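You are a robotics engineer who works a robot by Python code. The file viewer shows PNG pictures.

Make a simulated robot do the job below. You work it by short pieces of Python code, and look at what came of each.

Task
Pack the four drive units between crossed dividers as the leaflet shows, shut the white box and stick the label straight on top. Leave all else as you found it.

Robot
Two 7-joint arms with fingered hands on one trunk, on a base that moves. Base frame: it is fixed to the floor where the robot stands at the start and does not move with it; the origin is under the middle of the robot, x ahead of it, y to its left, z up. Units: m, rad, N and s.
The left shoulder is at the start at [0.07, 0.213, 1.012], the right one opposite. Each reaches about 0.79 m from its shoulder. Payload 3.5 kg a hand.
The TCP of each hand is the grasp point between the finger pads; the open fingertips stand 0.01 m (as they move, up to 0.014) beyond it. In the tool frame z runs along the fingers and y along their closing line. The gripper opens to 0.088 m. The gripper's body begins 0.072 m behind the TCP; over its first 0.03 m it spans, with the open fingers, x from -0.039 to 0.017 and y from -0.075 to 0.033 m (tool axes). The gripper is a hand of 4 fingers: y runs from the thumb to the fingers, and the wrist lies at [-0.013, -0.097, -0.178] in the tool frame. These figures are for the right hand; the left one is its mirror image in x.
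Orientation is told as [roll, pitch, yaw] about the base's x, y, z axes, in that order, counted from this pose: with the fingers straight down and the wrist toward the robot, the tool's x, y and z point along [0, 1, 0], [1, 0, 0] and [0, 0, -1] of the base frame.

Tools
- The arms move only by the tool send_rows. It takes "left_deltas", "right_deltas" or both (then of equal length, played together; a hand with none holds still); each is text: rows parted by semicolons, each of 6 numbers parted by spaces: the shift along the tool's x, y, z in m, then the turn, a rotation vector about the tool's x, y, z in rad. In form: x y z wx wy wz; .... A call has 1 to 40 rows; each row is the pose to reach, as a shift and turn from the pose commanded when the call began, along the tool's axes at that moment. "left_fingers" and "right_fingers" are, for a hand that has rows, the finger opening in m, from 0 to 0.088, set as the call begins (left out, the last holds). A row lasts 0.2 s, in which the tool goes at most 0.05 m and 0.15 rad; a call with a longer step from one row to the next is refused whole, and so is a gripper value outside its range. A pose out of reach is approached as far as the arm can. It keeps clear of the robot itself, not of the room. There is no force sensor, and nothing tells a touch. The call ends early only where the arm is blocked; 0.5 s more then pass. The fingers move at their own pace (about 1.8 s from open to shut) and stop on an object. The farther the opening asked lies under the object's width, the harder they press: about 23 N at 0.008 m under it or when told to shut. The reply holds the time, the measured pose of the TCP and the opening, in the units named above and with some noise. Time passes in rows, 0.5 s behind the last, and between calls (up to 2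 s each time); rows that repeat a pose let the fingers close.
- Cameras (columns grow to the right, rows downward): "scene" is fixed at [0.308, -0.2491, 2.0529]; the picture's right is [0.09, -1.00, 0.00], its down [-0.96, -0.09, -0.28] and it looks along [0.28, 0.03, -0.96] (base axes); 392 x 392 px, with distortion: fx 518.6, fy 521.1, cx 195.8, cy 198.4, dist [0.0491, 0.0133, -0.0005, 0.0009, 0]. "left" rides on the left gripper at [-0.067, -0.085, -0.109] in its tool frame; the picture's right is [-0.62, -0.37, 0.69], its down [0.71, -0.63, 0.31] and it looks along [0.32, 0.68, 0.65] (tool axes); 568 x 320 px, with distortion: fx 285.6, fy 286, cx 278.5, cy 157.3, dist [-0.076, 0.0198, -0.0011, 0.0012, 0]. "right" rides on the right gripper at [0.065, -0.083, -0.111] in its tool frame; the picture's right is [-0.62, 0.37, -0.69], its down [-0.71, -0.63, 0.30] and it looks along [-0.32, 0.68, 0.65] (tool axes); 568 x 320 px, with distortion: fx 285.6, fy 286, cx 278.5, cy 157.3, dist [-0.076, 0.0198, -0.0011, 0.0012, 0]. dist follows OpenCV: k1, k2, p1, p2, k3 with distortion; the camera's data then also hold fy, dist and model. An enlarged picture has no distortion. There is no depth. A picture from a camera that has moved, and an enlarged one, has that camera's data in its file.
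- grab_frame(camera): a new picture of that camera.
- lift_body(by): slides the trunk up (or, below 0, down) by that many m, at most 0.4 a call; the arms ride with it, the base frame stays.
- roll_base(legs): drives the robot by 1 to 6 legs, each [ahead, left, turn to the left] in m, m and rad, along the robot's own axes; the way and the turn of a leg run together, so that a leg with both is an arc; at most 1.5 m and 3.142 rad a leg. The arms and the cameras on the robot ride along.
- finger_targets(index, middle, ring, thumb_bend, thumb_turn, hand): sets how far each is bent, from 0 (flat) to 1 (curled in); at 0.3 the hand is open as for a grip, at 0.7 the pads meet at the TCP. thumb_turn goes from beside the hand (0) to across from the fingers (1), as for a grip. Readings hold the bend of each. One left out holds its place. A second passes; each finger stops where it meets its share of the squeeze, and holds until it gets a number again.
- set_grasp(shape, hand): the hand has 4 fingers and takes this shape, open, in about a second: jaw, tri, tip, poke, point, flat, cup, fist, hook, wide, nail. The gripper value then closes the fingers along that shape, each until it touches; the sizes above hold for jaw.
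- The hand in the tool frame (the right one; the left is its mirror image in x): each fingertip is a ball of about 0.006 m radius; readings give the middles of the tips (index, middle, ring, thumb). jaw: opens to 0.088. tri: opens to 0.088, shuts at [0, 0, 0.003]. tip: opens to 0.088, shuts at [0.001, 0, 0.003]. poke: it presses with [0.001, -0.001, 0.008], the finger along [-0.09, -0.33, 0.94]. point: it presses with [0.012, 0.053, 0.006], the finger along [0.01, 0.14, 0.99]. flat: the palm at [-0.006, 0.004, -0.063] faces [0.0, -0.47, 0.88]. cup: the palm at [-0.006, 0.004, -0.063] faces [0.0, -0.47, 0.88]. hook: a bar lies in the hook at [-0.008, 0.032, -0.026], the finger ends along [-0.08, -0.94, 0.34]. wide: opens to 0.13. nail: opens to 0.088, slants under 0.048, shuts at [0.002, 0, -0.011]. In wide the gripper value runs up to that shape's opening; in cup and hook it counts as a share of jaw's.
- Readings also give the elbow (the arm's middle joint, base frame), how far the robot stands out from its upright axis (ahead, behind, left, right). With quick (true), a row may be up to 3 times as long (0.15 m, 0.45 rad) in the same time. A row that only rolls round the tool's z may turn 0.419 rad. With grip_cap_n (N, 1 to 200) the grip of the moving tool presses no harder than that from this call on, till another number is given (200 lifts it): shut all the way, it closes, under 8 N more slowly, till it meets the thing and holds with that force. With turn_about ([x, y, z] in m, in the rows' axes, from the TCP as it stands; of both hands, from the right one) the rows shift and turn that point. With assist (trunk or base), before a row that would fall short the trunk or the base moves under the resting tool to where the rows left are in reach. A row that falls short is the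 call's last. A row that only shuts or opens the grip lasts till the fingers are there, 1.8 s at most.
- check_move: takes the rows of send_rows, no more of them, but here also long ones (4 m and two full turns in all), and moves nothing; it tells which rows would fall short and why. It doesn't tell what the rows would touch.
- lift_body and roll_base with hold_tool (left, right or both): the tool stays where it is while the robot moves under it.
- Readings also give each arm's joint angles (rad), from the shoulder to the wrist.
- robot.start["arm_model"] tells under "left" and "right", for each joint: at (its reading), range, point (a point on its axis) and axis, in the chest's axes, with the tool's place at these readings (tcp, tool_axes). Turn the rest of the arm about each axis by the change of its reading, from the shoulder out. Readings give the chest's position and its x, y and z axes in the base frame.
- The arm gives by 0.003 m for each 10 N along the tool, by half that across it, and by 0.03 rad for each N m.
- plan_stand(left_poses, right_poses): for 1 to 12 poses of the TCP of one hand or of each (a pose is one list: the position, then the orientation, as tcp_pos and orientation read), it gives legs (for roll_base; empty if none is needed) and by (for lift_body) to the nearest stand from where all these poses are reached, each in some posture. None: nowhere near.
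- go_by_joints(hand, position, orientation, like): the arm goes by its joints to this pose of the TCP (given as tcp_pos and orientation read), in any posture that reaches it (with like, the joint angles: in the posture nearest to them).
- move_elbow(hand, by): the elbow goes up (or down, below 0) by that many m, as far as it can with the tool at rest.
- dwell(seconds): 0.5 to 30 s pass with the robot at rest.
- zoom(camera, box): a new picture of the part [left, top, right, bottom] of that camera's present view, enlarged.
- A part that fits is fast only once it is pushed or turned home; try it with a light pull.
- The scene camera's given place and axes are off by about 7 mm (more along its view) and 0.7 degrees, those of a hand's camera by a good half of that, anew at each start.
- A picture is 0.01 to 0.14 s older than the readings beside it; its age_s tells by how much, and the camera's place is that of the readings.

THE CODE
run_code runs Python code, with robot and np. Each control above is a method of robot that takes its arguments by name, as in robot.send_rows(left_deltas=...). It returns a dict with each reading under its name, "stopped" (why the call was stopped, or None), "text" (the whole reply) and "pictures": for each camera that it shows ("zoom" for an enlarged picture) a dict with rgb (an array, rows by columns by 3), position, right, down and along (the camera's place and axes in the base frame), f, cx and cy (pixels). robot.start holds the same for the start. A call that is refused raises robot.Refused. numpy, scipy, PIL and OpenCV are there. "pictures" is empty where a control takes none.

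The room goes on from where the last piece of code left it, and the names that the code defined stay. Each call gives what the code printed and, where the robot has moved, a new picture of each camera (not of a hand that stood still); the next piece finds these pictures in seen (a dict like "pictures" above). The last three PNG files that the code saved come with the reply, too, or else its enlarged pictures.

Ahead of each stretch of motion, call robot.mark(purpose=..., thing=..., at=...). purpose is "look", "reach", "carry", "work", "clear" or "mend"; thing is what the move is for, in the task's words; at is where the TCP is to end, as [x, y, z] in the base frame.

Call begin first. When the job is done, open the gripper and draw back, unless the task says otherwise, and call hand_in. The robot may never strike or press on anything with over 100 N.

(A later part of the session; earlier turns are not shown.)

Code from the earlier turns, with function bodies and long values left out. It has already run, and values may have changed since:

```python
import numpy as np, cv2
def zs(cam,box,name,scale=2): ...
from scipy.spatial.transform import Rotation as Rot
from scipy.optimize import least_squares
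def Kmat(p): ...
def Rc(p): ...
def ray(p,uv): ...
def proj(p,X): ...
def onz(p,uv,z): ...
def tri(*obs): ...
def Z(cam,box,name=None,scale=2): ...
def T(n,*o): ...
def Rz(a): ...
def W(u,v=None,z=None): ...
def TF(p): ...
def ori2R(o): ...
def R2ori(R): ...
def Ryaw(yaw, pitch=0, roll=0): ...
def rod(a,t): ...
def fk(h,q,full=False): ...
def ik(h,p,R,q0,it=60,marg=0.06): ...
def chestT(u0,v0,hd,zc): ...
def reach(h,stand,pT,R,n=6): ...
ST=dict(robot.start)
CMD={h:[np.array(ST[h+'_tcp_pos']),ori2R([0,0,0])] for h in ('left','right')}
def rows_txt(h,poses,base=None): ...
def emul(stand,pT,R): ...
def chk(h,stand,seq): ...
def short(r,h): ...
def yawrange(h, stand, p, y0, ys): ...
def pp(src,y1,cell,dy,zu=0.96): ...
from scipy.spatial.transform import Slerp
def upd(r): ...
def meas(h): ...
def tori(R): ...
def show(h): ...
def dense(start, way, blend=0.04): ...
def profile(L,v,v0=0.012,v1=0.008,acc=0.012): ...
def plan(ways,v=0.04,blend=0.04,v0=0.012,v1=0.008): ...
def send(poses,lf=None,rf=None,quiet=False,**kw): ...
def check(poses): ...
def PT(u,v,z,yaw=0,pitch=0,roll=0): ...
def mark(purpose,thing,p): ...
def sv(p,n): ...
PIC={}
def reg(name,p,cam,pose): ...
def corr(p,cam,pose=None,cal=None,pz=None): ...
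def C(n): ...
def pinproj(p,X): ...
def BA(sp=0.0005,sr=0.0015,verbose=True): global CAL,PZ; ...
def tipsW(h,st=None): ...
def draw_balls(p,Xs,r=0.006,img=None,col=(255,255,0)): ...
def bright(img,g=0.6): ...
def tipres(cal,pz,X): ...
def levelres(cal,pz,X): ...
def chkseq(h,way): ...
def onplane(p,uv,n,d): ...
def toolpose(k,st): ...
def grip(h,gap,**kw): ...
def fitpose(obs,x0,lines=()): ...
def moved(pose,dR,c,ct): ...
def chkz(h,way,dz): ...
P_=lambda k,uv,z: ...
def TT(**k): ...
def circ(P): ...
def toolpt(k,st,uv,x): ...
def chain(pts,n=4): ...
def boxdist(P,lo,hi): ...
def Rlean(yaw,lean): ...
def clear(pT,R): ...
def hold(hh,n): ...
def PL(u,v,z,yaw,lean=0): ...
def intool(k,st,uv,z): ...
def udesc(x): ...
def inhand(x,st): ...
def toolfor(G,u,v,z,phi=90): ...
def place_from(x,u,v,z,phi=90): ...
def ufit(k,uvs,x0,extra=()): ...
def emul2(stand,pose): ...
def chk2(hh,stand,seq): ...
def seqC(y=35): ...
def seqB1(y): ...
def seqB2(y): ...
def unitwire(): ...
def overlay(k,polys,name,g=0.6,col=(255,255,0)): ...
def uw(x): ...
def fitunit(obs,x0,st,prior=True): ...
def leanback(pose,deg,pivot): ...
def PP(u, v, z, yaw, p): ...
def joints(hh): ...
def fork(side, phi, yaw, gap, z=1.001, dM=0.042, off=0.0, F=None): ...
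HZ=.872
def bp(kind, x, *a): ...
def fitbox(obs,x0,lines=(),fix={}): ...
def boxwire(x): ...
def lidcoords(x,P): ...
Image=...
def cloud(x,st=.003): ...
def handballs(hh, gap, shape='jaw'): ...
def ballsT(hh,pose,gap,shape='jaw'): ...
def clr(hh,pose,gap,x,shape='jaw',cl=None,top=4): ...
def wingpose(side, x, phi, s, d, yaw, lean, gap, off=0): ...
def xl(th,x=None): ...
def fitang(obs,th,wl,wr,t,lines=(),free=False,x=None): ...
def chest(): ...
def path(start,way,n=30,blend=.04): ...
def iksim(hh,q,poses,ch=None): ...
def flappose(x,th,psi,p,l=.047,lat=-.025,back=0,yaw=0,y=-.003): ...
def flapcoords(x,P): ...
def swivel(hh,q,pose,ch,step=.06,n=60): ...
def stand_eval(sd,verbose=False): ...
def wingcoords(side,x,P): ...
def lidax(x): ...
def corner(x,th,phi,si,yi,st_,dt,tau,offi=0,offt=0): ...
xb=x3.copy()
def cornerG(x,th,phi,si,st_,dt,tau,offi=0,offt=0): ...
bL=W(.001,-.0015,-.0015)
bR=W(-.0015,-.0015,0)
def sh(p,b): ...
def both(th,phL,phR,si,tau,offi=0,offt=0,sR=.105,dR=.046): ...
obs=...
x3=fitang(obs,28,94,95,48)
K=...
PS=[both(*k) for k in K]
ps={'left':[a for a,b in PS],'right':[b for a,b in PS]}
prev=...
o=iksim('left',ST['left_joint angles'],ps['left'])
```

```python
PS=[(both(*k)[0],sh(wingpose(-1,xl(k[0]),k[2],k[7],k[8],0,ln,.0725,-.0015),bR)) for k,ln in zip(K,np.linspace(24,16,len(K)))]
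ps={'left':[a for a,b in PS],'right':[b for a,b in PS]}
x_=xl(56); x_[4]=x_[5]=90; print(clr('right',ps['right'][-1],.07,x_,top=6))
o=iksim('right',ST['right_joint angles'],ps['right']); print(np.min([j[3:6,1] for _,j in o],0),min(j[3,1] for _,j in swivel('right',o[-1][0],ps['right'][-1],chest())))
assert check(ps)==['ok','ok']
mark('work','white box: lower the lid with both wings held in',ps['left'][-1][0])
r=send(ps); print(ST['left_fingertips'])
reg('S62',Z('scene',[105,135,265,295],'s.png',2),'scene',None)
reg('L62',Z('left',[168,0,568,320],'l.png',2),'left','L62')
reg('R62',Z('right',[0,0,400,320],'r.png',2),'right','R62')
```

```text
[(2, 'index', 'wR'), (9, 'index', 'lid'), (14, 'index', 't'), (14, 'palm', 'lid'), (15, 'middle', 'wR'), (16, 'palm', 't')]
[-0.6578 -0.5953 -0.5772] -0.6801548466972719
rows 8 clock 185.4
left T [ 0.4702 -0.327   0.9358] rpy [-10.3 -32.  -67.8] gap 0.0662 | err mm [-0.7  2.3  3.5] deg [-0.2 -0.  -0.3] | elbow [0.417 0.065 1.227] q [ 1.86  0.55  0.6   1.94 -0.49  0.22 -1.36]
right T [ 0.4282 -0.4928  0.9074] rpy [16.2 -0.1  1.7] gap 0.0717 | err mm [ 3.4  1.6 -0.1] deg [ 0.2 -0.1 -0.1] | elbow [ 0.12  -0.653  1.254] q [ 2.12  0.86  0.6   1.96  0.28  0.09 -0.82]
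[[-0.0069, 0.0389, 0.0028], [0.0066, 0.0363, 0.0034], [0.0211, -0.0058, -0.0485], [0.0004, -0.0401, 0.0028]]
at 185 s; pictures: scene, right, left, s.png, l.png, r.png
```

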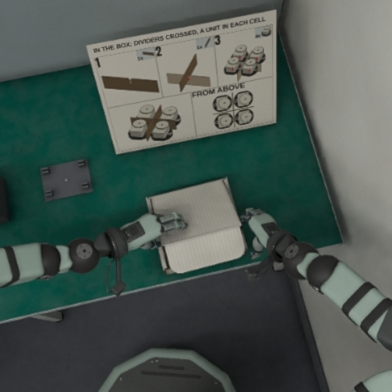

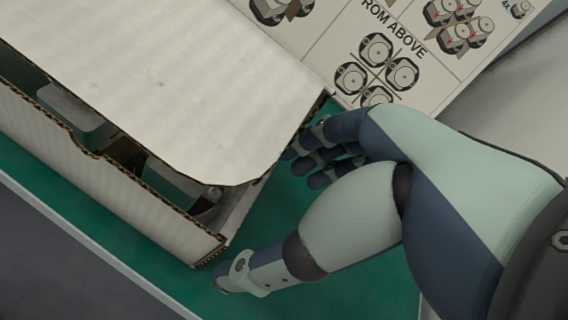

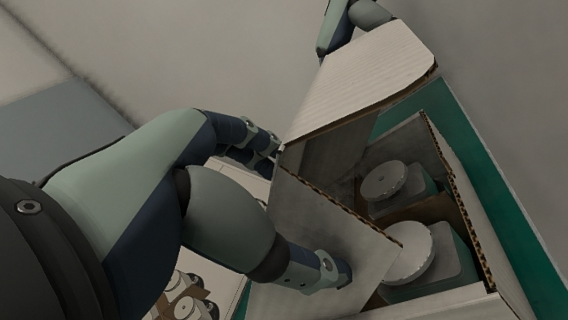

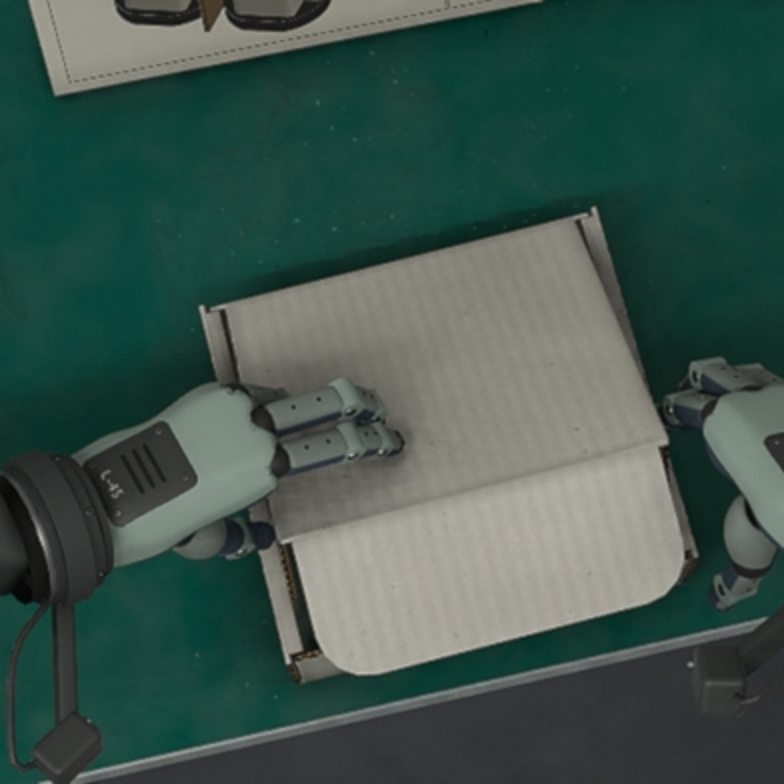

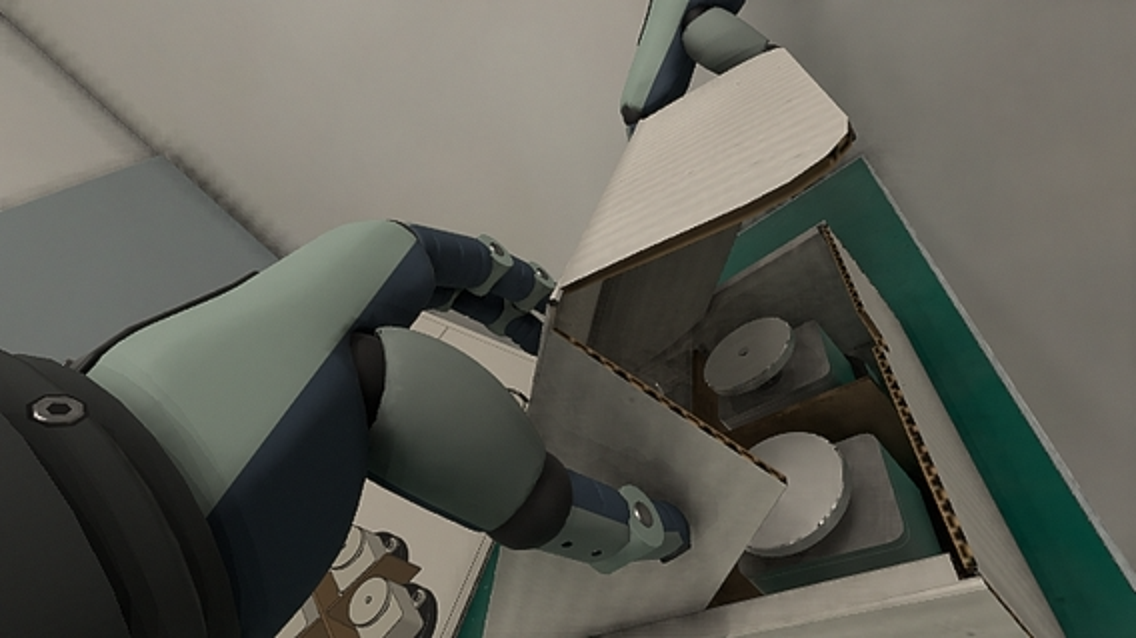

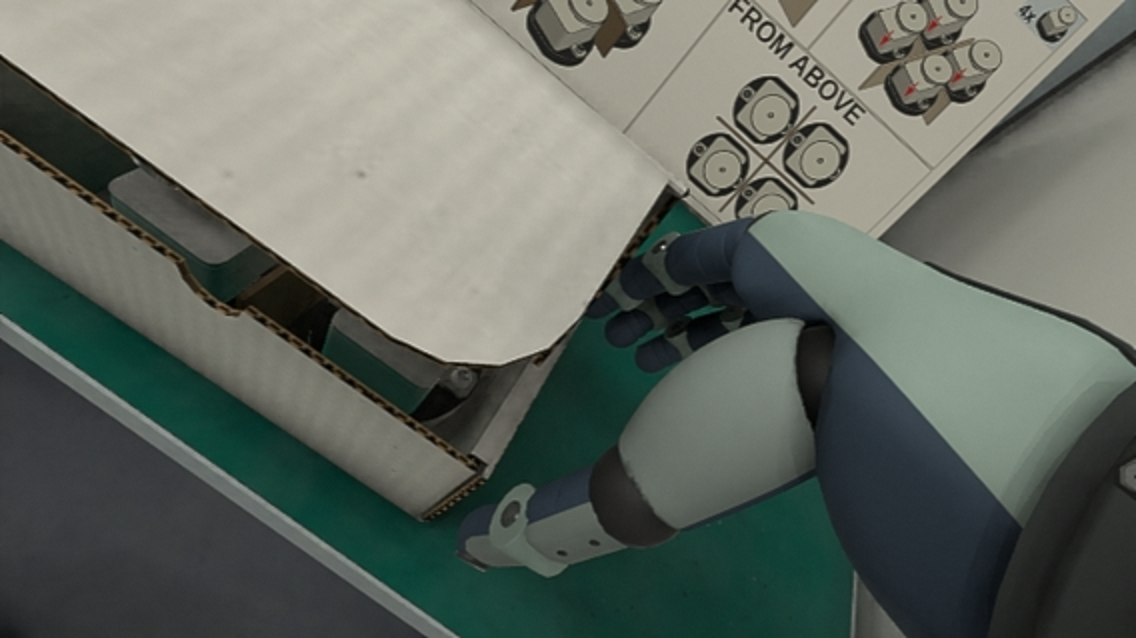

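```python
def crop(k,box,name,sc=3,g=.55):
    im=Image.fromarray(bright(PIC[k][0]['rgb'],g)).crop(box); im.resize((im.width*sc,im.height*sc),Image.BICUBIC).save(name)
crop('L56',(620,300,1000,640),'a.png',3)
crop('S60',(280,500,720,740),'b.png',3)
p=Z('left',[400,140,520,300],None,2); reg('L62z',p,'left','L62'); Image.fromarray(bright(p['rgb'],.5)).save('c.png')
```

```text
at 185 s; pictures: a.png, b.png, c.png
```

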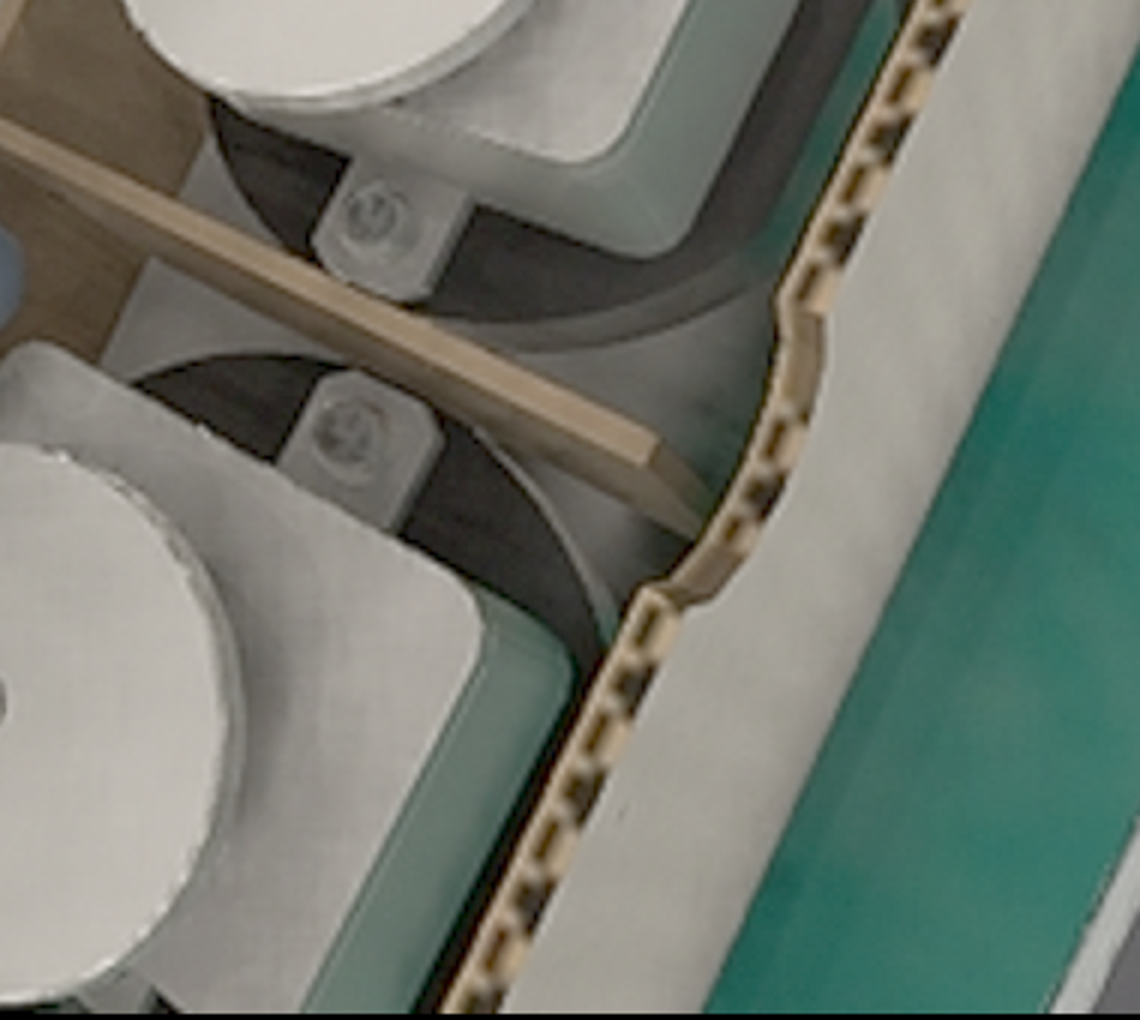

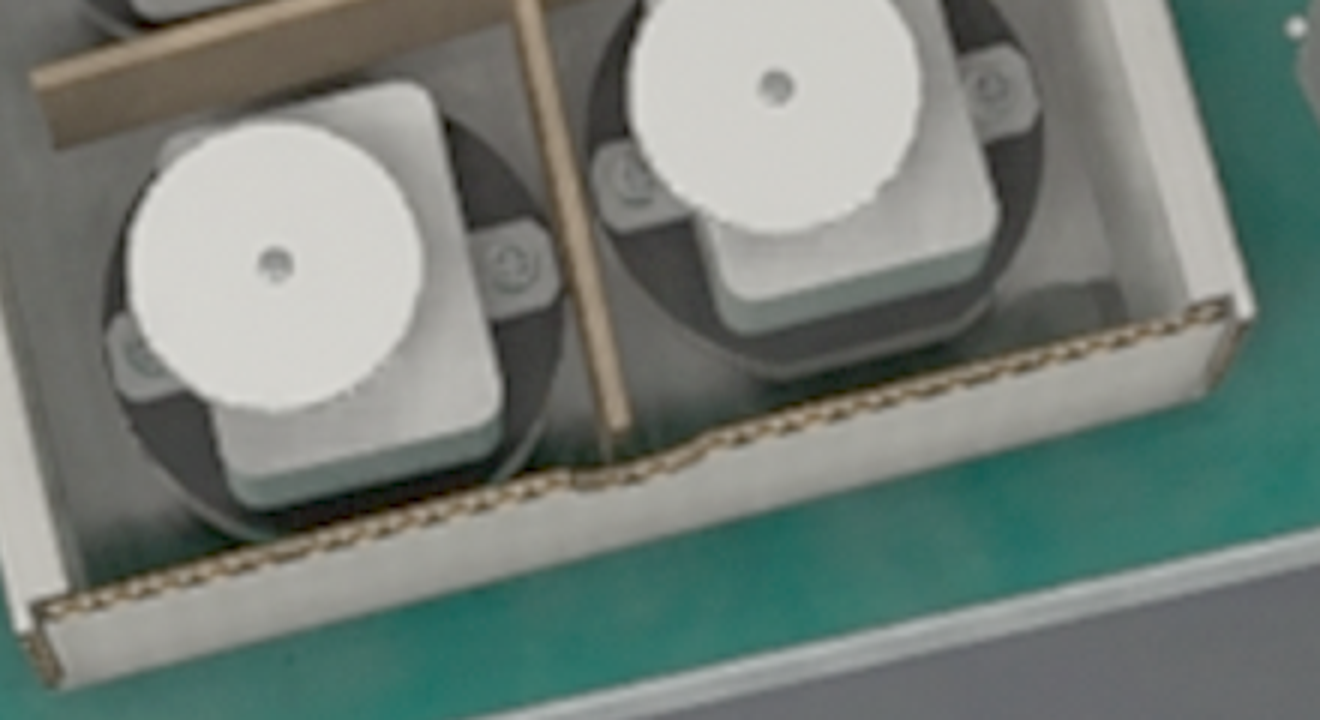

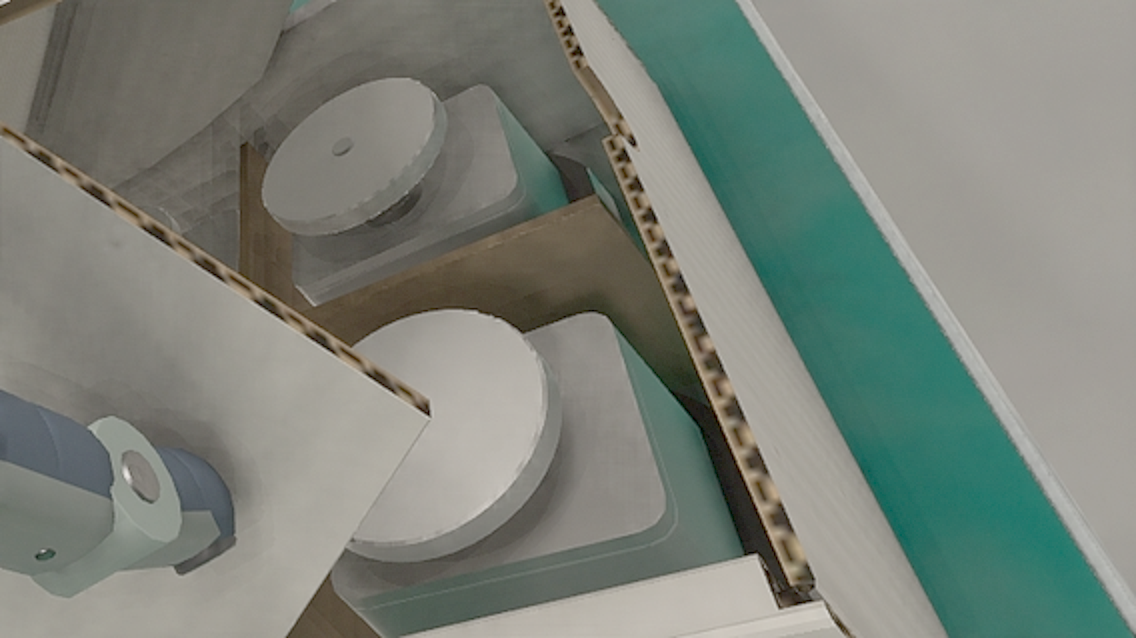

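```python
def BX(P,x=None):
    x=xb if x is None else x; return Rz(-np.radians(x[2]))@(np.array(P)-[x[0],x[1],HZ])
for n,k in dict(baseFR=dict(S60=(533.3,617.3),L56=(866.7,387.3)),bodyFR=dict(S60=(526.7,611.7),L56=(840,386)),div=dict(S60=(486.7,642.7),L56=(836.7,449),L62z=(599,197),R61=(222,447)),notchL=dict(S60=(469.3,657.3),L56=(836.7,496),L62z=(605,138)),notchR=dict(S60=(516,644),L56=(880.7,398.3)),hubFL=dict(S60=(371.7,588),L56=(612,533),R61=(193,301),L60=(949,514)),hubFR=dict(S60=(538.7,529.3),L56=(727,258),R61=(384,397),L62z=(343,147)),
  lidL=dict(S62=(279,543),L62=(553,297)),lidR=dict(S62=(669,443),R62=(688,192)),bodyFLtopR=dict(S60=(280+500/3,500+415/3),L56=(620+482/3,300+615/3),L62z=(607,318))).items():
    P,e=TT(**k); print(n,P,'box',BX(P).round(4),np.round(e,1))
for uv in[(258,510),(480,462)]:
    print('FL body bottom',BX(P_('S60',(280+uv[0]/3,500+uv[1]/3),.815)).round(4))
for uv in[(750,335),(970,282)]:
    print('FR body bottom',BX(P_('S60',(280+uv[0]/3,500+uv[1]/3),.815)).round(4))
for uv in[(780,352),(965,305)]:
    print('FR base top edge',BX(P_('S60',(280+uv[0]/3,500+uv[1]/3),.815)).round(4))
```

```text
baseFR [ 0.4356 -0.4214  0.795 ] box [-0.1505 -0.0282 -0.077 ] [0. 0.]
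bodyFR [ 0.4388 -0.4174  0.8042] box [-0.1471 -0.0243 -0.0678] [0. 0.]
div [ 0.4197 -0.3923  0.8513] box [-0.1654  0.0015 -0.0207] [0. 0. 0. 0.]
notchL [ 0.4103 -0.3822  0.8697] box [-0.1744  0.0118 -0.0023] [0. 0. 0.]
notchR [ 0.4139 -0.4056  0.861 ] box [-0.1716 -0.0117 -0.011 ] [0. 0.]
hubFL [ 0.4551 -0.3451  0.8641] box [-0.1284  0.0474 -0.0079] [0. 0. 0. 0.]
hubFR [ 0.4648 -0.428   0.8626] box [-0.1215 -0.0357 -0.0094] [0. 0. 0. 0.]
lidL [ 0.4404 -0.3056  0.9705] box [-0.1419  0.0875  0.0985] [0. 0.]
lidR [ 0.4465 -0.478   0.9715] box [-0.1414 -0.0851  0.0995] [0. 0.]
bodyFLtopR [ 0.4272 -0.3747  0.84  ] box [-0.1574  0.0188 -0.032 ] [0. 0. 0.]
FL body bottom [-0.1567  0.0595 -0.057 ]
FL body bottom [-0.1584  0.0228 -0.057 ]
FR body bottom [-0.1495 -0.0251 -0.057 ]
FR body bottom [-0.1502 -0.0621 -0.057 ]
FR base top edge [-0.1534 -0.0291 -0.057 ]
FR base top edge [-0.1537 -0.0603 -0.057 ]
at 185 s; pictures: none, as the robot has not moved
```

```python
Q=[]
for k in[dict(S60=(200,270),L60=(597,277)),dict(S60=(600,171),R60=(720,47)),dict(S61=(238,424),L61=(505,329)),dict(S61=(638,323),R61=(724,72)),dict(S62=(279,543),L62=(553,297)),dict(S62=(669,443),R62=(688,192))]:
    b=BX(TT(**k)[0]); Q.append(b); print(b.round(4),np.hypot(b[0],b[2]).round(4),np.degrees(np.arctan2(-b[0],b[2])).round(1))
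def edge_uz(pairs):
    # a line along the box's y axis: least squares for its (x,z) from picture points
    def res(a):
        o=[]
        for k,uv in pairs:
            A=pinproj(C(k),W(bp('b',xb,a[0],.03,a[1]))); B=pinproj(C(k),W(bp('b',xb,a[0],-.03,a[1]))); d=(B-A)/np.linalg.norm(B-A); e=np.array(uv)-A; o.append(d[0]*e[1]-d[1]*e[0])
        return o
    s=least_squares(res,[-.17,.04],x_scale=1e-3); return s.x.round(4),np.round(s.fun,1)
print('flap tip, outer edge',edge_uz([('S62',(400,668)),('S62',(620,610)),('R62',(100,127)),('R62',(330,297)),('L62',(800,66)),('L62',(835,104))]))
print('crease, outer',edge_uz([('S62',(330,531)),('S62',(620,455)),('R62',(500,25)),('R62',(640,148)),('L62',(600,205)),('L62',(580,247))]))
print('front wall top inner',edge_uz([('R62',(100,190)),('R62',(380,397)),('L62',(920,455)),('L62',(840,265)),('S60',(400,673)),('S60',(600,623))]))
print('back wall top outer',edge_uz([('S62',(260,296)),('S62',(540,222)),('L56',(0,0))][:2]+[('S61',(420,305))]))
print(BX(P_('S62',(260,296),.872)),BX(P_('S62',(540,222),.872)),BX(P_('S62',(200,306),.872)),BX(P_('S62',(596,206),.872)))
```

```text
[-0.0166  0.0863  0.1709] 0.1717 5.6
[-0.0164 -0.0856  0.1705] 0.1713 5.5
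[-0.0801  0.0861  0.1526] 0.1724 27.7
[-0.0802 -0.0841  0.1547] 0.1743 27.4
[-0.1419  0.0875  0.0985] 0.1727 55.2
[-0.1414 -0.0851  0.0995] 0.1729 54.9
flap tip, outer edge (array([-0.2049,  0.0876]), array([-1.8, -1.6, -1.4,  2. ,  0.6,  0.4]))
crease, outer (array([-0.1402,  0.0987]), array([ 2.3,  1.7, -7.8, -3.3,  6.1,  7.9]))
front wall top inner (array([-0.1769,  0.0084]), array([-4.9,  3.5,  5.2,  4.4, -8.2, -5.6]))
back wall top outer (array([-0.0901,  0.2894]), array([ 0.6, -2.4,  1.7]))
[-0.0007  0.0703  0.    ] [ 0.0009 -0.0697  0.    ] [0.0019 0.0993 0.    ] [ 0.0018 -0.0982  0.    ]
at 185 s; pictures: none, as the robot has not moved
```

```python
LL=.171; FLn=.0653
def tuckpose(th,psi,l,lat=-.012,offF=0,offT=0,x=None,G=.083,yaw=0):
    x=xb if x is None else x; t=np.radians(th); a=np.radians(th+psi)
    S=np.array([np.sin(t),np.cos(t)]); n=np.array([-np.cos(t),np.sin(t)]); A=np.array([np.sin(a),np.cos(a)]); na=np.array([-np.cos(a),np.sin(a)])   # (front, up)
    T=LL*S+l*A+(.008+offT)*na; F0=(.007+offF)*n; d=T-F0; s=d@S-np.sqrt(G**2-(d@n)**2); F=F0+s*S
    y=(F-T)/G; p=np.degrees(np.arctan2(y[1],-y[0]))-.7
    R=PP(0,0,0,x[2]+yaw,p)[1]; Tw=W(bp('b',x,-T[0],lat,T[1]))
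    return (Tw-R@np.array([0,-.0424,.0023]),R),s,p
def xst(th,psi,wl=88,wr=88): x=xb.copy(); x[3:]=th,wl,wr,psi; return x
for th,psi,l in((55.1,46,.042),(56,65,.042),(57,85,.042),(60,100,.042),(65,105,.041),(69,105.5,.04),(72,104,.04)):
    pz,s,p_=tuckpose(th,psi,l); print(th,psi,'s %.3f p %.0f'%(s,p_),TF(pz[0]),clr('right',pz,.0705,xst(th,psi),top=6))
Rg=tuckpose(55.1,46,.042,offF=-.0005,offT=.003)[0]
c=TF(CMD['right'][0])
Rway=[PL(c[0]+.003,c[1]-.012,.945,2,14),PP(.44,-.485,1.0,2,-8),(Rg[0]+W(0,-.01,.03),Rg[1]),Rg]
pr=plan({'right':Rway},v=.034,v0=.012,v1=.005,blend=.03)['right']; cl=cloud(xst(55.1,46))
A,ra,_=ballsT('left',meas('left'),.066,'tri')
for b in pr:
    B,rb,_=ballsT('right',b,.0705); print(clr('right',b,.0705,xb,'jaw',cl,3),(np.linalg.norm(A[:,None]-B,axis=2)-ra[:,None]-rb).min().round(3))
print(check({'right':pr}))
o=iksim('right',ST['right_joint angles'],pr+[tuckpose(*k)[0] for k in((56,65,.042),(57,85,.042),(60,100,.042),(72,104,.04))]); print(np.min([j[3:6,1] for _,j in o],0),o[-5][0].round(2),o[-1][0].round(2),o[-1][1][3:6].round(2))
print(min(j[3,1] for _,j in swivel('right',o[-1][0],tuckpose(72,104,.04)[0],chest())),min(j[3,1] for _,j in swivel('right',o[2][0],pr[2],chest())))
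```

```text
55.1 46 s 0.129 p -13 [ 0.4443 -0.4049  0.9622] [(-2, 'middle', 'lid'), (-1, 'index', 'lid'), (0, 'thumb', 't'), (2, 'ring', 'lid'), (34, 'index', 't'), (35, 'middle', 't')]
56 65 s 0.124 p -5 [ 0.4461 -0.4049  0.9518] [(-1, 'index', 'lid'), (-1, 'middle', 'lid'), (0, 'thumb', 't'), (2, 'ring', 'lid'), (34, 'thumb', 'lid'), (37, 'index', 't')]
57 85 s 0.115 p 2 [ 0.4523 -0.4047  0.9406] [(-1, 'index', 'lid'), (-1, 'middle', 'lid'), (0, 'thumb', 't'), (1, 'ring', 'lid'), (27, 'thumb', 'lid'), (39, 'index', 't')]
60 100 s 0.105 p 6 [ 0.4575 -0.4045  0.9276] [(-1, 'index', 'lid'), (-1, 'middle', 'lid'), (0, 'thumb', 't'), (2, 'ring', 'lid'), (19, 'thumb', 'lid'), (40, 'palm', 'lid')]
65 105 s 0.101 p 10 [ 0.4569 -0.4045  0.9151] [(-1, 'index', 'lid'), (-1, 'middle', 'lid'), (0, 'thumb', 't'), (1, 'ring', 'lid'), (15, 'thumb', 'lid'), (26, 'thumb', 'box')]
69 105.5 s 0.100 p 13 [ 0.4548 -0.4046  0.9063] [(-1, 'index', 'lid'), (-1, 'middle', 'lid'), (0, 'thumb', 't'), (2, 'ring', 'lid'), (14, 'thumb', 'lid'), (15, 'thumb', 'box')]
72 104 s 0.101 p 16 [ 0.4521 -0.4047  0.8997] [(-1, 'index', 'lid'), (-1, 'middle', 'lid'), (0, 'thumb', 't'), (1, 'ring', 'lid'), (6, 'thumb', 'box'), (15, 'thumb', 'lid')]
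[(4, 'index', 'wR'), (10, 'index', 'lid'), (17, 'index', 't')] 0.122
[(10, 'index', 'wR'), (12, 'index', 'lid'), (23, 'middle', 'wR')] 0.125
[(8, 'index', 'lid'), (8, 'index', 'wR'), (18, 'thumb', 't')] 0.121
[(15, 'index', 'lid'), (15, 'index', 'wR'), (20, 'thumb', 't')] 0.114
[(25, 'index', 'lid'), (25, 'middle', 'lid'), (25, 'middle', 'wR')] 0.101
[(25, 'index', 'lid'), (25, 'middle', 'lid'), (28, 'ring', 'lid')] 0.073
[(21, 'index', 'lid'), (21, 'middle', 'lid'), (24, 'ring', 'lid')] 0.046
[(10, 'index', 'lid'), (10, 'middle', 'lid'), (13, 'ring', 'lid')] 0.032
[(1, 'index', 'lid'), (2, 'middle', 'lid'), (4, 'ring', 'lid')] 0.027
[(-2, 'middle', 'lid'), (-1, 'index', 'lid'), (1, 'ring', 'lid')] 0.026
['ok']
[-0.6551 -0.5809 -0.5621] [ 2.25  0.31  0.77  1.86  0.71 -0.13 -0.41] [ 2.01  0.48  0.63  2.15  0.23  0.83 -0.68] [[ 0.21 -0.59  1.27]
 [ 0.3  -0.46  1.11]
 [ 0.31 -0.42  1.04]]
-0.6475085709238816 -0.6733142647329009
at 185 s; pictures: scene
```

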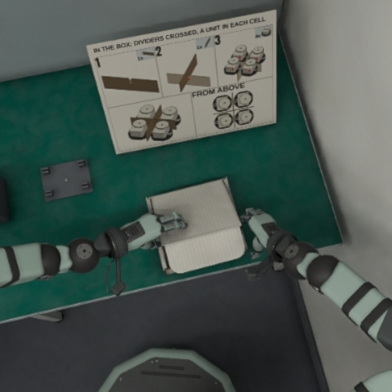

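```python
bR=W(-.002,-.001,0)
Rway=[sh(w,bR) for w in Rway]
pr=plan({'right':Rway},v=.034,v0=.012,v1=.005,blend=.03)['right']
def fence(x,off=0.001,lat=-.035,z=-.02,lean=-12,p=10):
    R=Ryaw(x[2]-90+0)@Rot.from_rotvec([-np.radians(p),0,0]).as_matrix(); R=Rot.from_rotvec(W(*(Rz(np.radians(x[2]))@[0,np.radians(-lean),0]))).as_matrix()@R
    I=np.array([-.007,.0395,.0033]); T=np.array([.0003,-.04,.003]); ux=W(*(Rz(np.radians(x[2]))@[1,0,0]))
    from scipy.optimize import brentq
    a=brentq(lambda a:(Rz(a)@R@(I-T))@ux,-.4,.4); R=Rz(a)@R
    return (W(bp('b',x,.0015+.0065+off,lat,z))-R@I,R)
Lf=fence(xb); print(TF(Lf[0]),tori(Lf[1]).round(0),'wrist',TF(Lf[0]+Lf[1]@[.013,-.097,-.178]).round(2),clr('left',Lf,.067,xst(55,46),'tri',top=6))
mark('reach','white box: front edge of the lid and the tuck flap',Rg[0])
r=send({'right':pr}); print(ST['right_fingertips'],ST['left_fingertips']); print(lidcoords(xst(55.1,46),TF(tipsW('right'))),flapcoords(xst(55.1,46),TF(tipsW('right')))[3])
reg('S63',Z('scene',[105,135,265,295],'s.png',2),'scene',None)
reg('L63',Z('left',[168,0,568,320],'l.png',2),'left','L63')
reg('R63',Z('right',[0,0,400,320],'r.png',2),'right','R63')
```

```text
[ 0.5978 -0.3832  0.847 ] [-12. -10. -83.] wrist [ 0.63 -0.25  1.  ] [(1, 'thumb', 'box'), (3, 'thumb', 'lid'), (4, 'index', 'box'), (5, 'index', 'lid'), (17, 'middle', 'box'), (20, 'middle', 'lid')]
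rows 10 clock 187.7
right T [ 0.4438 -0.4039  0.9649] rpy [ 0.1 14.9  1.9] gap 0.0721 | err mm [2.3 2.1 1.2] deg [ 0.1 -0.2 -0. ] | elbow [ 0.204 -0.536  1.34 ] q [ 2.26  0.31  0.78  1.87  0.71 -0.12 -0.39]
[[0.0056, 0.0412, 0.003], [-0.0088, 0.0407, 0.0033], [-0.0229, 0.0403, 0.0013], [-0.0001, -0.0424, 0.0023]] [[-0.0071, 0.038, 0.0026], [0.0073, 0.0394, 0.0033], [0.0206, -0.0061, -0.0473], [0.0004, -0.0401, 0.0028]]
[[ 0.1296 -0.0053 -0.0064]
 [ 0.13   -0.0197 -0.0059]
 [ 0.131  -0.0338 -0.0077]
 [ 0.2084 -0.011   0.0215]] [ 0.0422 -0.011  -0.0127]
at 188 s; pictures: scene, right, s.png, l.png, r.png
```

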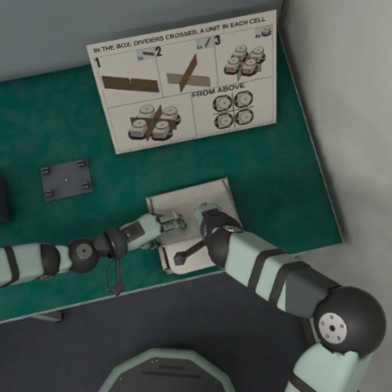

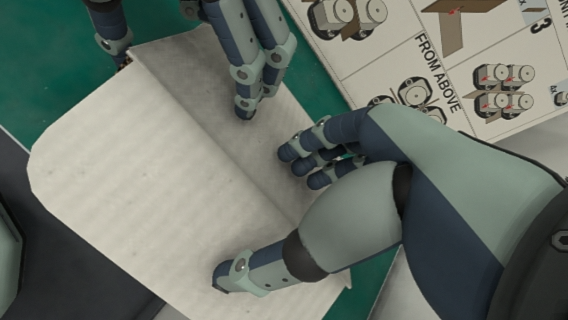

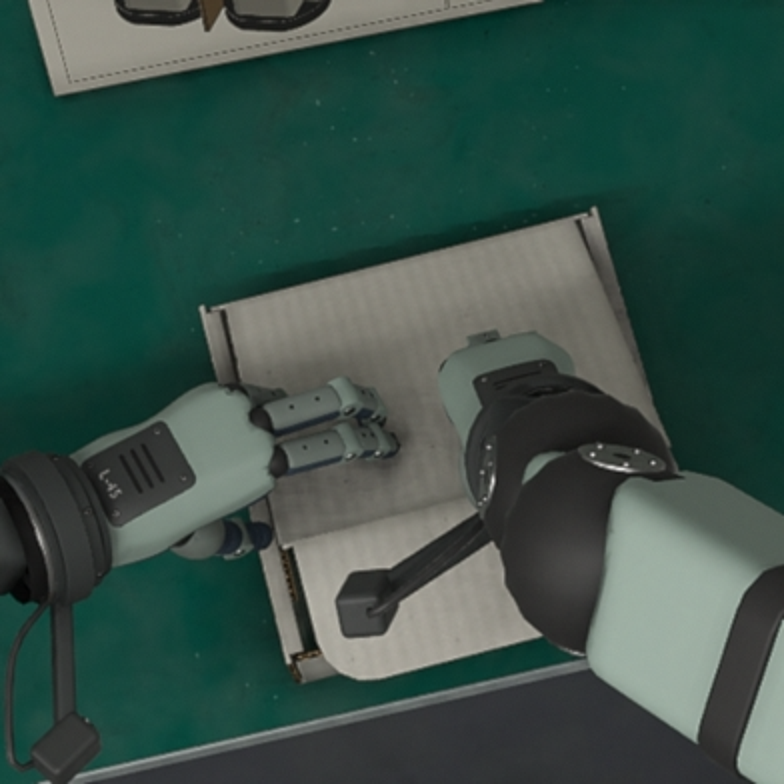

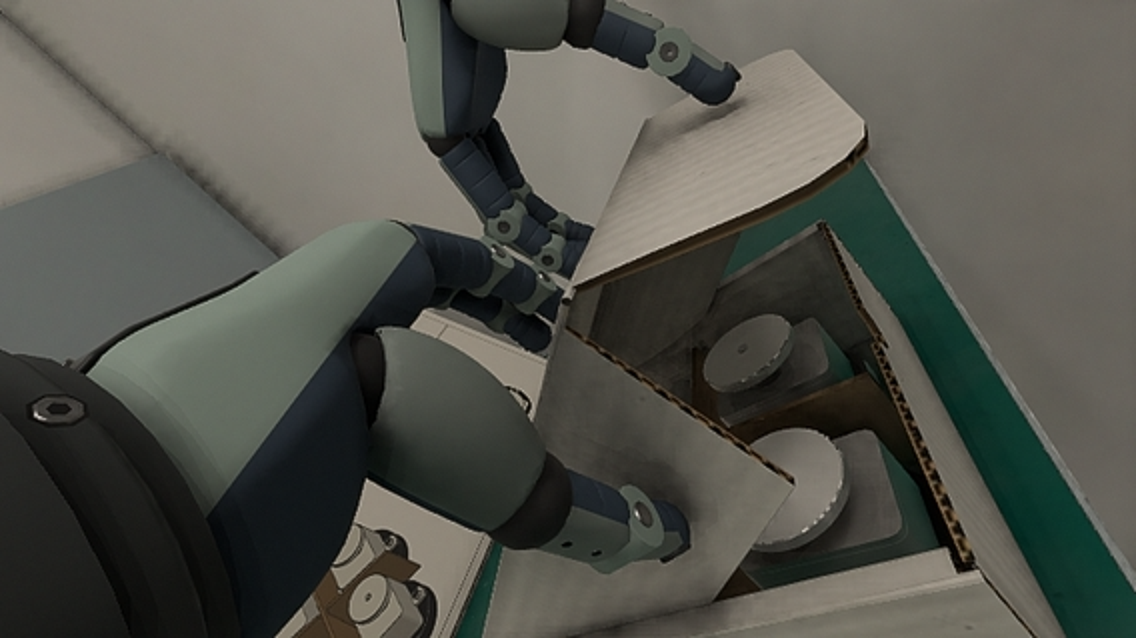

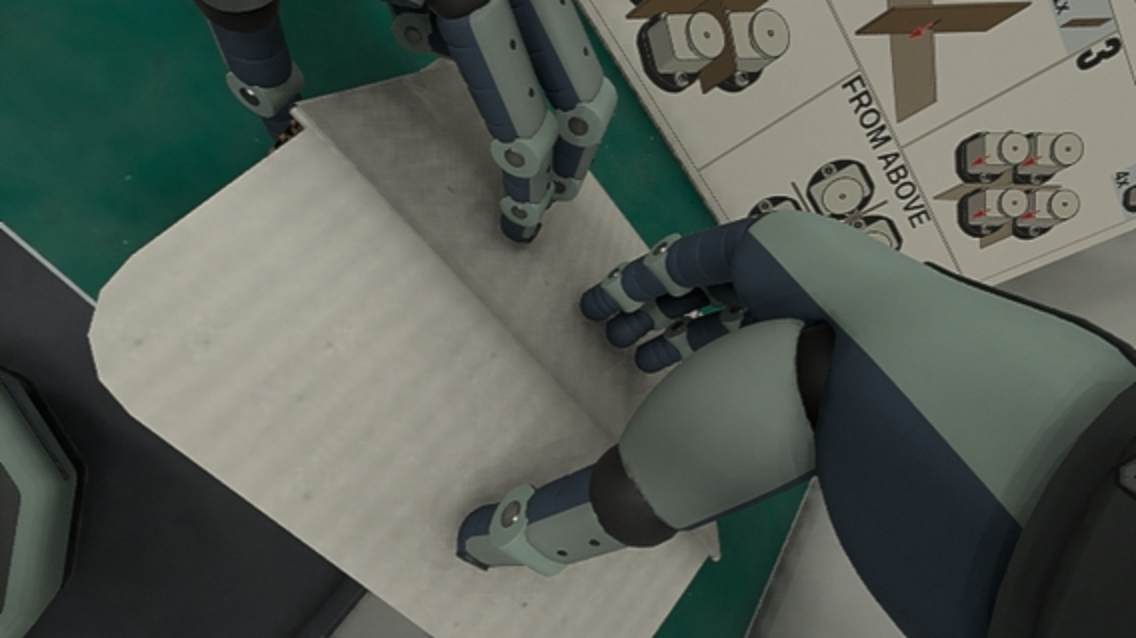

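```python
bL=W(.0005,-.0015,-.002)
Lf=sh(fence(xb,off=.0005),bL)
c0,R0_=CMD['left']; Rm=Slerp([0,1],Rot.from_matrix([R0_,Lf[1]]))([.4,.8]).as_matrix()
Lway=[(c0+W(.004,.022,.018),R0_),(W(.57,-.295,.94),Rm[0]),(W(.622,-.345,.895),Rm[1]),(Lf[0]+W(.016,0,.004),Lf[1]),Lf]
pl=plan({'left':Lway},v=.036,v0=.012,v1=.004,blend=.03)['left']; cl=cloud(xst(56,46))
B,rb,_=ballsT('right',meas('right'),.0705)
for a in pl:
    A,ra,_=ballsT('left',a,.067,'tri'); print(clr('left',a,.067,xb,'tri',cl,3),(np.linalg.norm(A[:,None]-B,axis=2)-ra[:,None]-rb).min().round(3),(A[:,2]-ra).min().round(3))
print(check({'left':pl})); o=iksim('left',ST['left_joint angles'],pl); print(o[-1][0].round(2),o[-1][1][3:6].round(2))
```

```text
[(7, 'index', 'lid'), (7, 'thumb', 'wL'), (13, 'middle', 'lid')] 0.03 0.91
[(18, 'index', 'lid'), (19, 'thumb', 'wL'), (24, 'middle', 'lid')] 0.04 0.919
[(25, 'thumb', 'wL'), (26, 'thumb', 'lid'), (31, 'index', 'lid')] 0.048 0.919
[(33, 'thumb', 'lid'), (33, 'thumb', 'wL'), (45, 'index', 'lid')] 0.069 0.917
[(36, 'thumb', 'lid'), (36, 'thumb', 'wL'), (41, 'thumb', 'box')] 0.088 0.909
[(22, 'thumb', 'box'), (24, 'thumb', 'lid'), (24, 'thumb', 'wL')] 0.1 0.894
[(20, 'thumb', 'box'), (20, 'thumb', 'lid'), (22, 'thumb', 'wL')] 0.113 0.876
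[(20, 'thumb', 'lid'), (21, 'thumb', 'box'), (26, 'index', 'box')] 0.115 0.855
[(17, 'thumb', 'box'), (18, 'thumb', 'lid'), (21, 'index', 'box')] 0.103 0.837
[(7, 'thumb', 'box'), (8, 'thumb', 'lid'), (10, 'index', 'box')] 0.095 0.83
[(1, 'thumb', 'box'), (3, 'thumb', 'lid'), (4, 'index', 'box')] 0.093 0.829
['row 9, 10 (row 9: the arm is stretched; short by 0.013 m and 0.017 rad; another posture of the arm reaches the last pose; with assist the robot looks for a place from which the rows are in reach)']
[ 1.32 -0.12  0.86  0.16  0.03 -1.01 -1.29] [[ 0.38 -0.13  1.08]
 [ 0.57 -0.22  1.02]
 [ 0.63 -0.25  1.  ]]
at 188 s; pictures: scene
```

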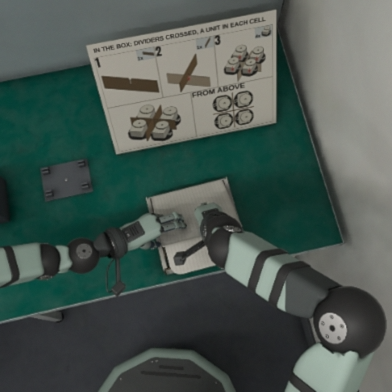

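```python
for lat,p_,lean,z in((-.02,20,-5,-.015),(-.02,20,0,-.015),(-.02,28,0,-.015),(-.005,20,-3,-.015),(-.005,28,-3,-.015),(-.02,28,-5,-.015)):
    Lf=fence(xb,.001,lat,z,lean,p_); o=iksim('left',ST['left_joint angles'],path(CMD['left'],[Lf],10))
    A,ra,_=ballsT('left',Lf,.067,'tri')
    print(lat,p_,lean,o[-1][0].round(2),clr('left',Lf,.067,xb,'tri',cl,6),(A[:,2]-ra).min().round(3),chkseq('left',[Lf])[:30])
```

```text
-0.02 20 -5 [ 1.49  0.15  0.67  0.8  -0.38 -0.52 -1.16] [(-3, 'thumb', 'box'), (-3, 'thumb', 'lid'), (2, 'thumb', 'wL'), (3, 'index', 'box'), (3, 'index', 'lid'), (17, 'middle', 'box')] 0.823 ok
-0.02 20 0 [ 1.56  0.17  0.63  0.95 -0.37 -0.36 -1.22] [(-7, 'thumb', 'box'), (-7, 'thumb', 'lid'), (-1, 'thumb', 'wL'), (1, 'index', 'box'), (2, 'index', 'lid'), (16, 'middle', 'box')] 0.824 ok
-0.02 28 0 [ 1.46  0.21  0.68  0.9  -0.51 -0.34 -1.26] [(-10, 'thumb', 'lid'), (-9, 'thumb', 'box'), (-8, 'thumb', 'wL'), (1, 'index', 'box'), (1, 'index', 'lid'), (14, 'palm', 'lid')] 0.814 ok
-0.005 20 -3 [ 1.54  0.2   0.64  0.92 -0.39 -0.44 -1.2 ] [(-5, 'thumb', 'box'), (-4, 'thumb', 'lid'), (-2, 'thumb', 'wL'), (2, 'index', 'box'), (2, 'index', 'lid'), (17, 'middle', 'box')] 0.823 ok
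-0.005 28 -3 [ 1.44  0.24  0.69  0.86 -0.53 -0.43 -1.23] [(-6, 'thumb', 'box'), (-2, 'thumb', 'lid'), (0, 'thumb', 'wL'), (2, 'index', 'box'), (2, 'index', 'lid'), (17, 'middle', 'box')] 0.813 ok
-0.02 28 -5 [ 1.38  0.18  0.74  0.72 -0.52 -0.53 -1.18] [(-4, 'thumb', 'box'), (-4, 'thumb', 'lid'), (-2, 'thumb', 'wL'), (3, 'index', 'box'), (3, 'index', 'lid'), (17, 'middle', 'box')] 0.813 ok
at 188 s; pictures: scene
```

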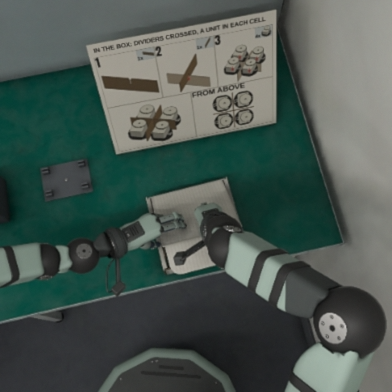

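```python
Lf=fence(xb,.001,-.02,-.012,-6,13)
def gaps(pz):
    P,r_,nm=ballsT('left',pz,.067,'tri'); Pb=np.array([BX(p) for p in P]); d=np.hypot(Pb[:,0]-.0015,np.maximum(Pb[:,2],0))-r_
    return d[nm=='index'].min(),d[nm=='thumb'].min()
from scipy.optimize import fsolve
ux=W(*(Rz(np.radians(xb[2]))@[1,0,0]))
s=fsolve(lambda a:np.array(gaps((Lf[0]+a[0]*ux,Rz(a[1])@Lf[1])))-[.001,.0],[0,0],epsfcn=1e-6); print(s)
Lf=sh((Lf[0]+s[0]*ux,Rz(s[1])@Lf[1]),bL); print(TF(Lf[0]),tori(Lf[1]).round(0),gaps(Lf))
Rm=Slerp([0,1],Rot.from_matrix([R0_,Lf[1]]))([.4,.8]).as_matrix()
Lway=[(c0+W(.004,.022,.018),R0_),(W(.565,-.295,.94),Rm[0]),(W(.615,-.338,.895),Rm[1]),(Lf[0]+W(.014,0,.004),Lf[1]),Lf]
pl=plan({'left':Lway},v=.036,v0=.012,v1=.004,blend=.03)['left']
print([clr('left',a,.067,xb,'tri',cl,1)[0][0] for a in pl]); ck=check({'left':pl}); print(ck); o=iksim('left',ST['left_joint angles'],pl); print(np.array([a[3] for a,_ in o]).round(2))
assert ck==['ok']
mark('reach','white box: back wall, as a stop for the tuck',Lf[0])
r=send({'left':pl}); show('right'); print(ST['right_fingertips'],ST['left_fingertips'],gaps(meas('left')))
reg('S64',Z('scene',[105,135,265,295],'s.png',2),'scene',None)
reg('L64',Z('left',[168,0,568,320],'l.png',2),'left','L64')
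reg('R64',Z('right',[0,0,400,320],'r.png',2),'right','R64')
```

```text
[-0.0007 -0.044 ]
[ 0.5969 -0.3699  0.8516] [ -6. -13. -85.] (np.float64(0.0014128782348424313), np.float64(0.00039141120863162536))
[7, 18, 26, 33, 33, 17, 17, 16, 10, 0]
['ok']
[1.94 1.94 1.82 1.63 1.42 1.16 0.88 0.67 0.59 0.7 ]
rows 10 clock 190.0
left T [ 0.5991 -0.3659  0.8545] rpy [ -6.1 -13.3 -85.4] gap 0.0672 | err mm [2.2 4.  2.9] deg [-0.4 -0.1 -0.1] | elbow [ 0.414 -0.065  1.143] q [ 1.54  0.11  0.64  0.76 -0.31 -0.64 -1.13]
right T [ 0.4439 -0.4039  0.9645] rpy [ 0.1 14.9  1.9] gap 0.0722 | err mm [2.4 2.1 0.8] deg [ 0.1 -0.2 -0. ] | elbow [ 0.209 -0.534  1.341] q [ 2.26  0.31  0.78  1.87  0.7  -0.12 -0.39]
[[0.0056, 0.0412, 0.003], [-0.0088, 0.0407, 0.0033], [-0.0229, 0.0403, 0.0013], [-0.0001, -0.0424, 0.0023]] [[-0.0074, 0.0389, 0.0036], [0.0073, 0.0394, 0.0033], [0.0206, -0.0061, -0.0473], [0.0004, -0.0401, 0.0028]] (np.float64(0.003686555919782817), np.float64(0.0028978716767131697))
at 190 s; pictures: scene, left, s.png, l.png, r.png
```

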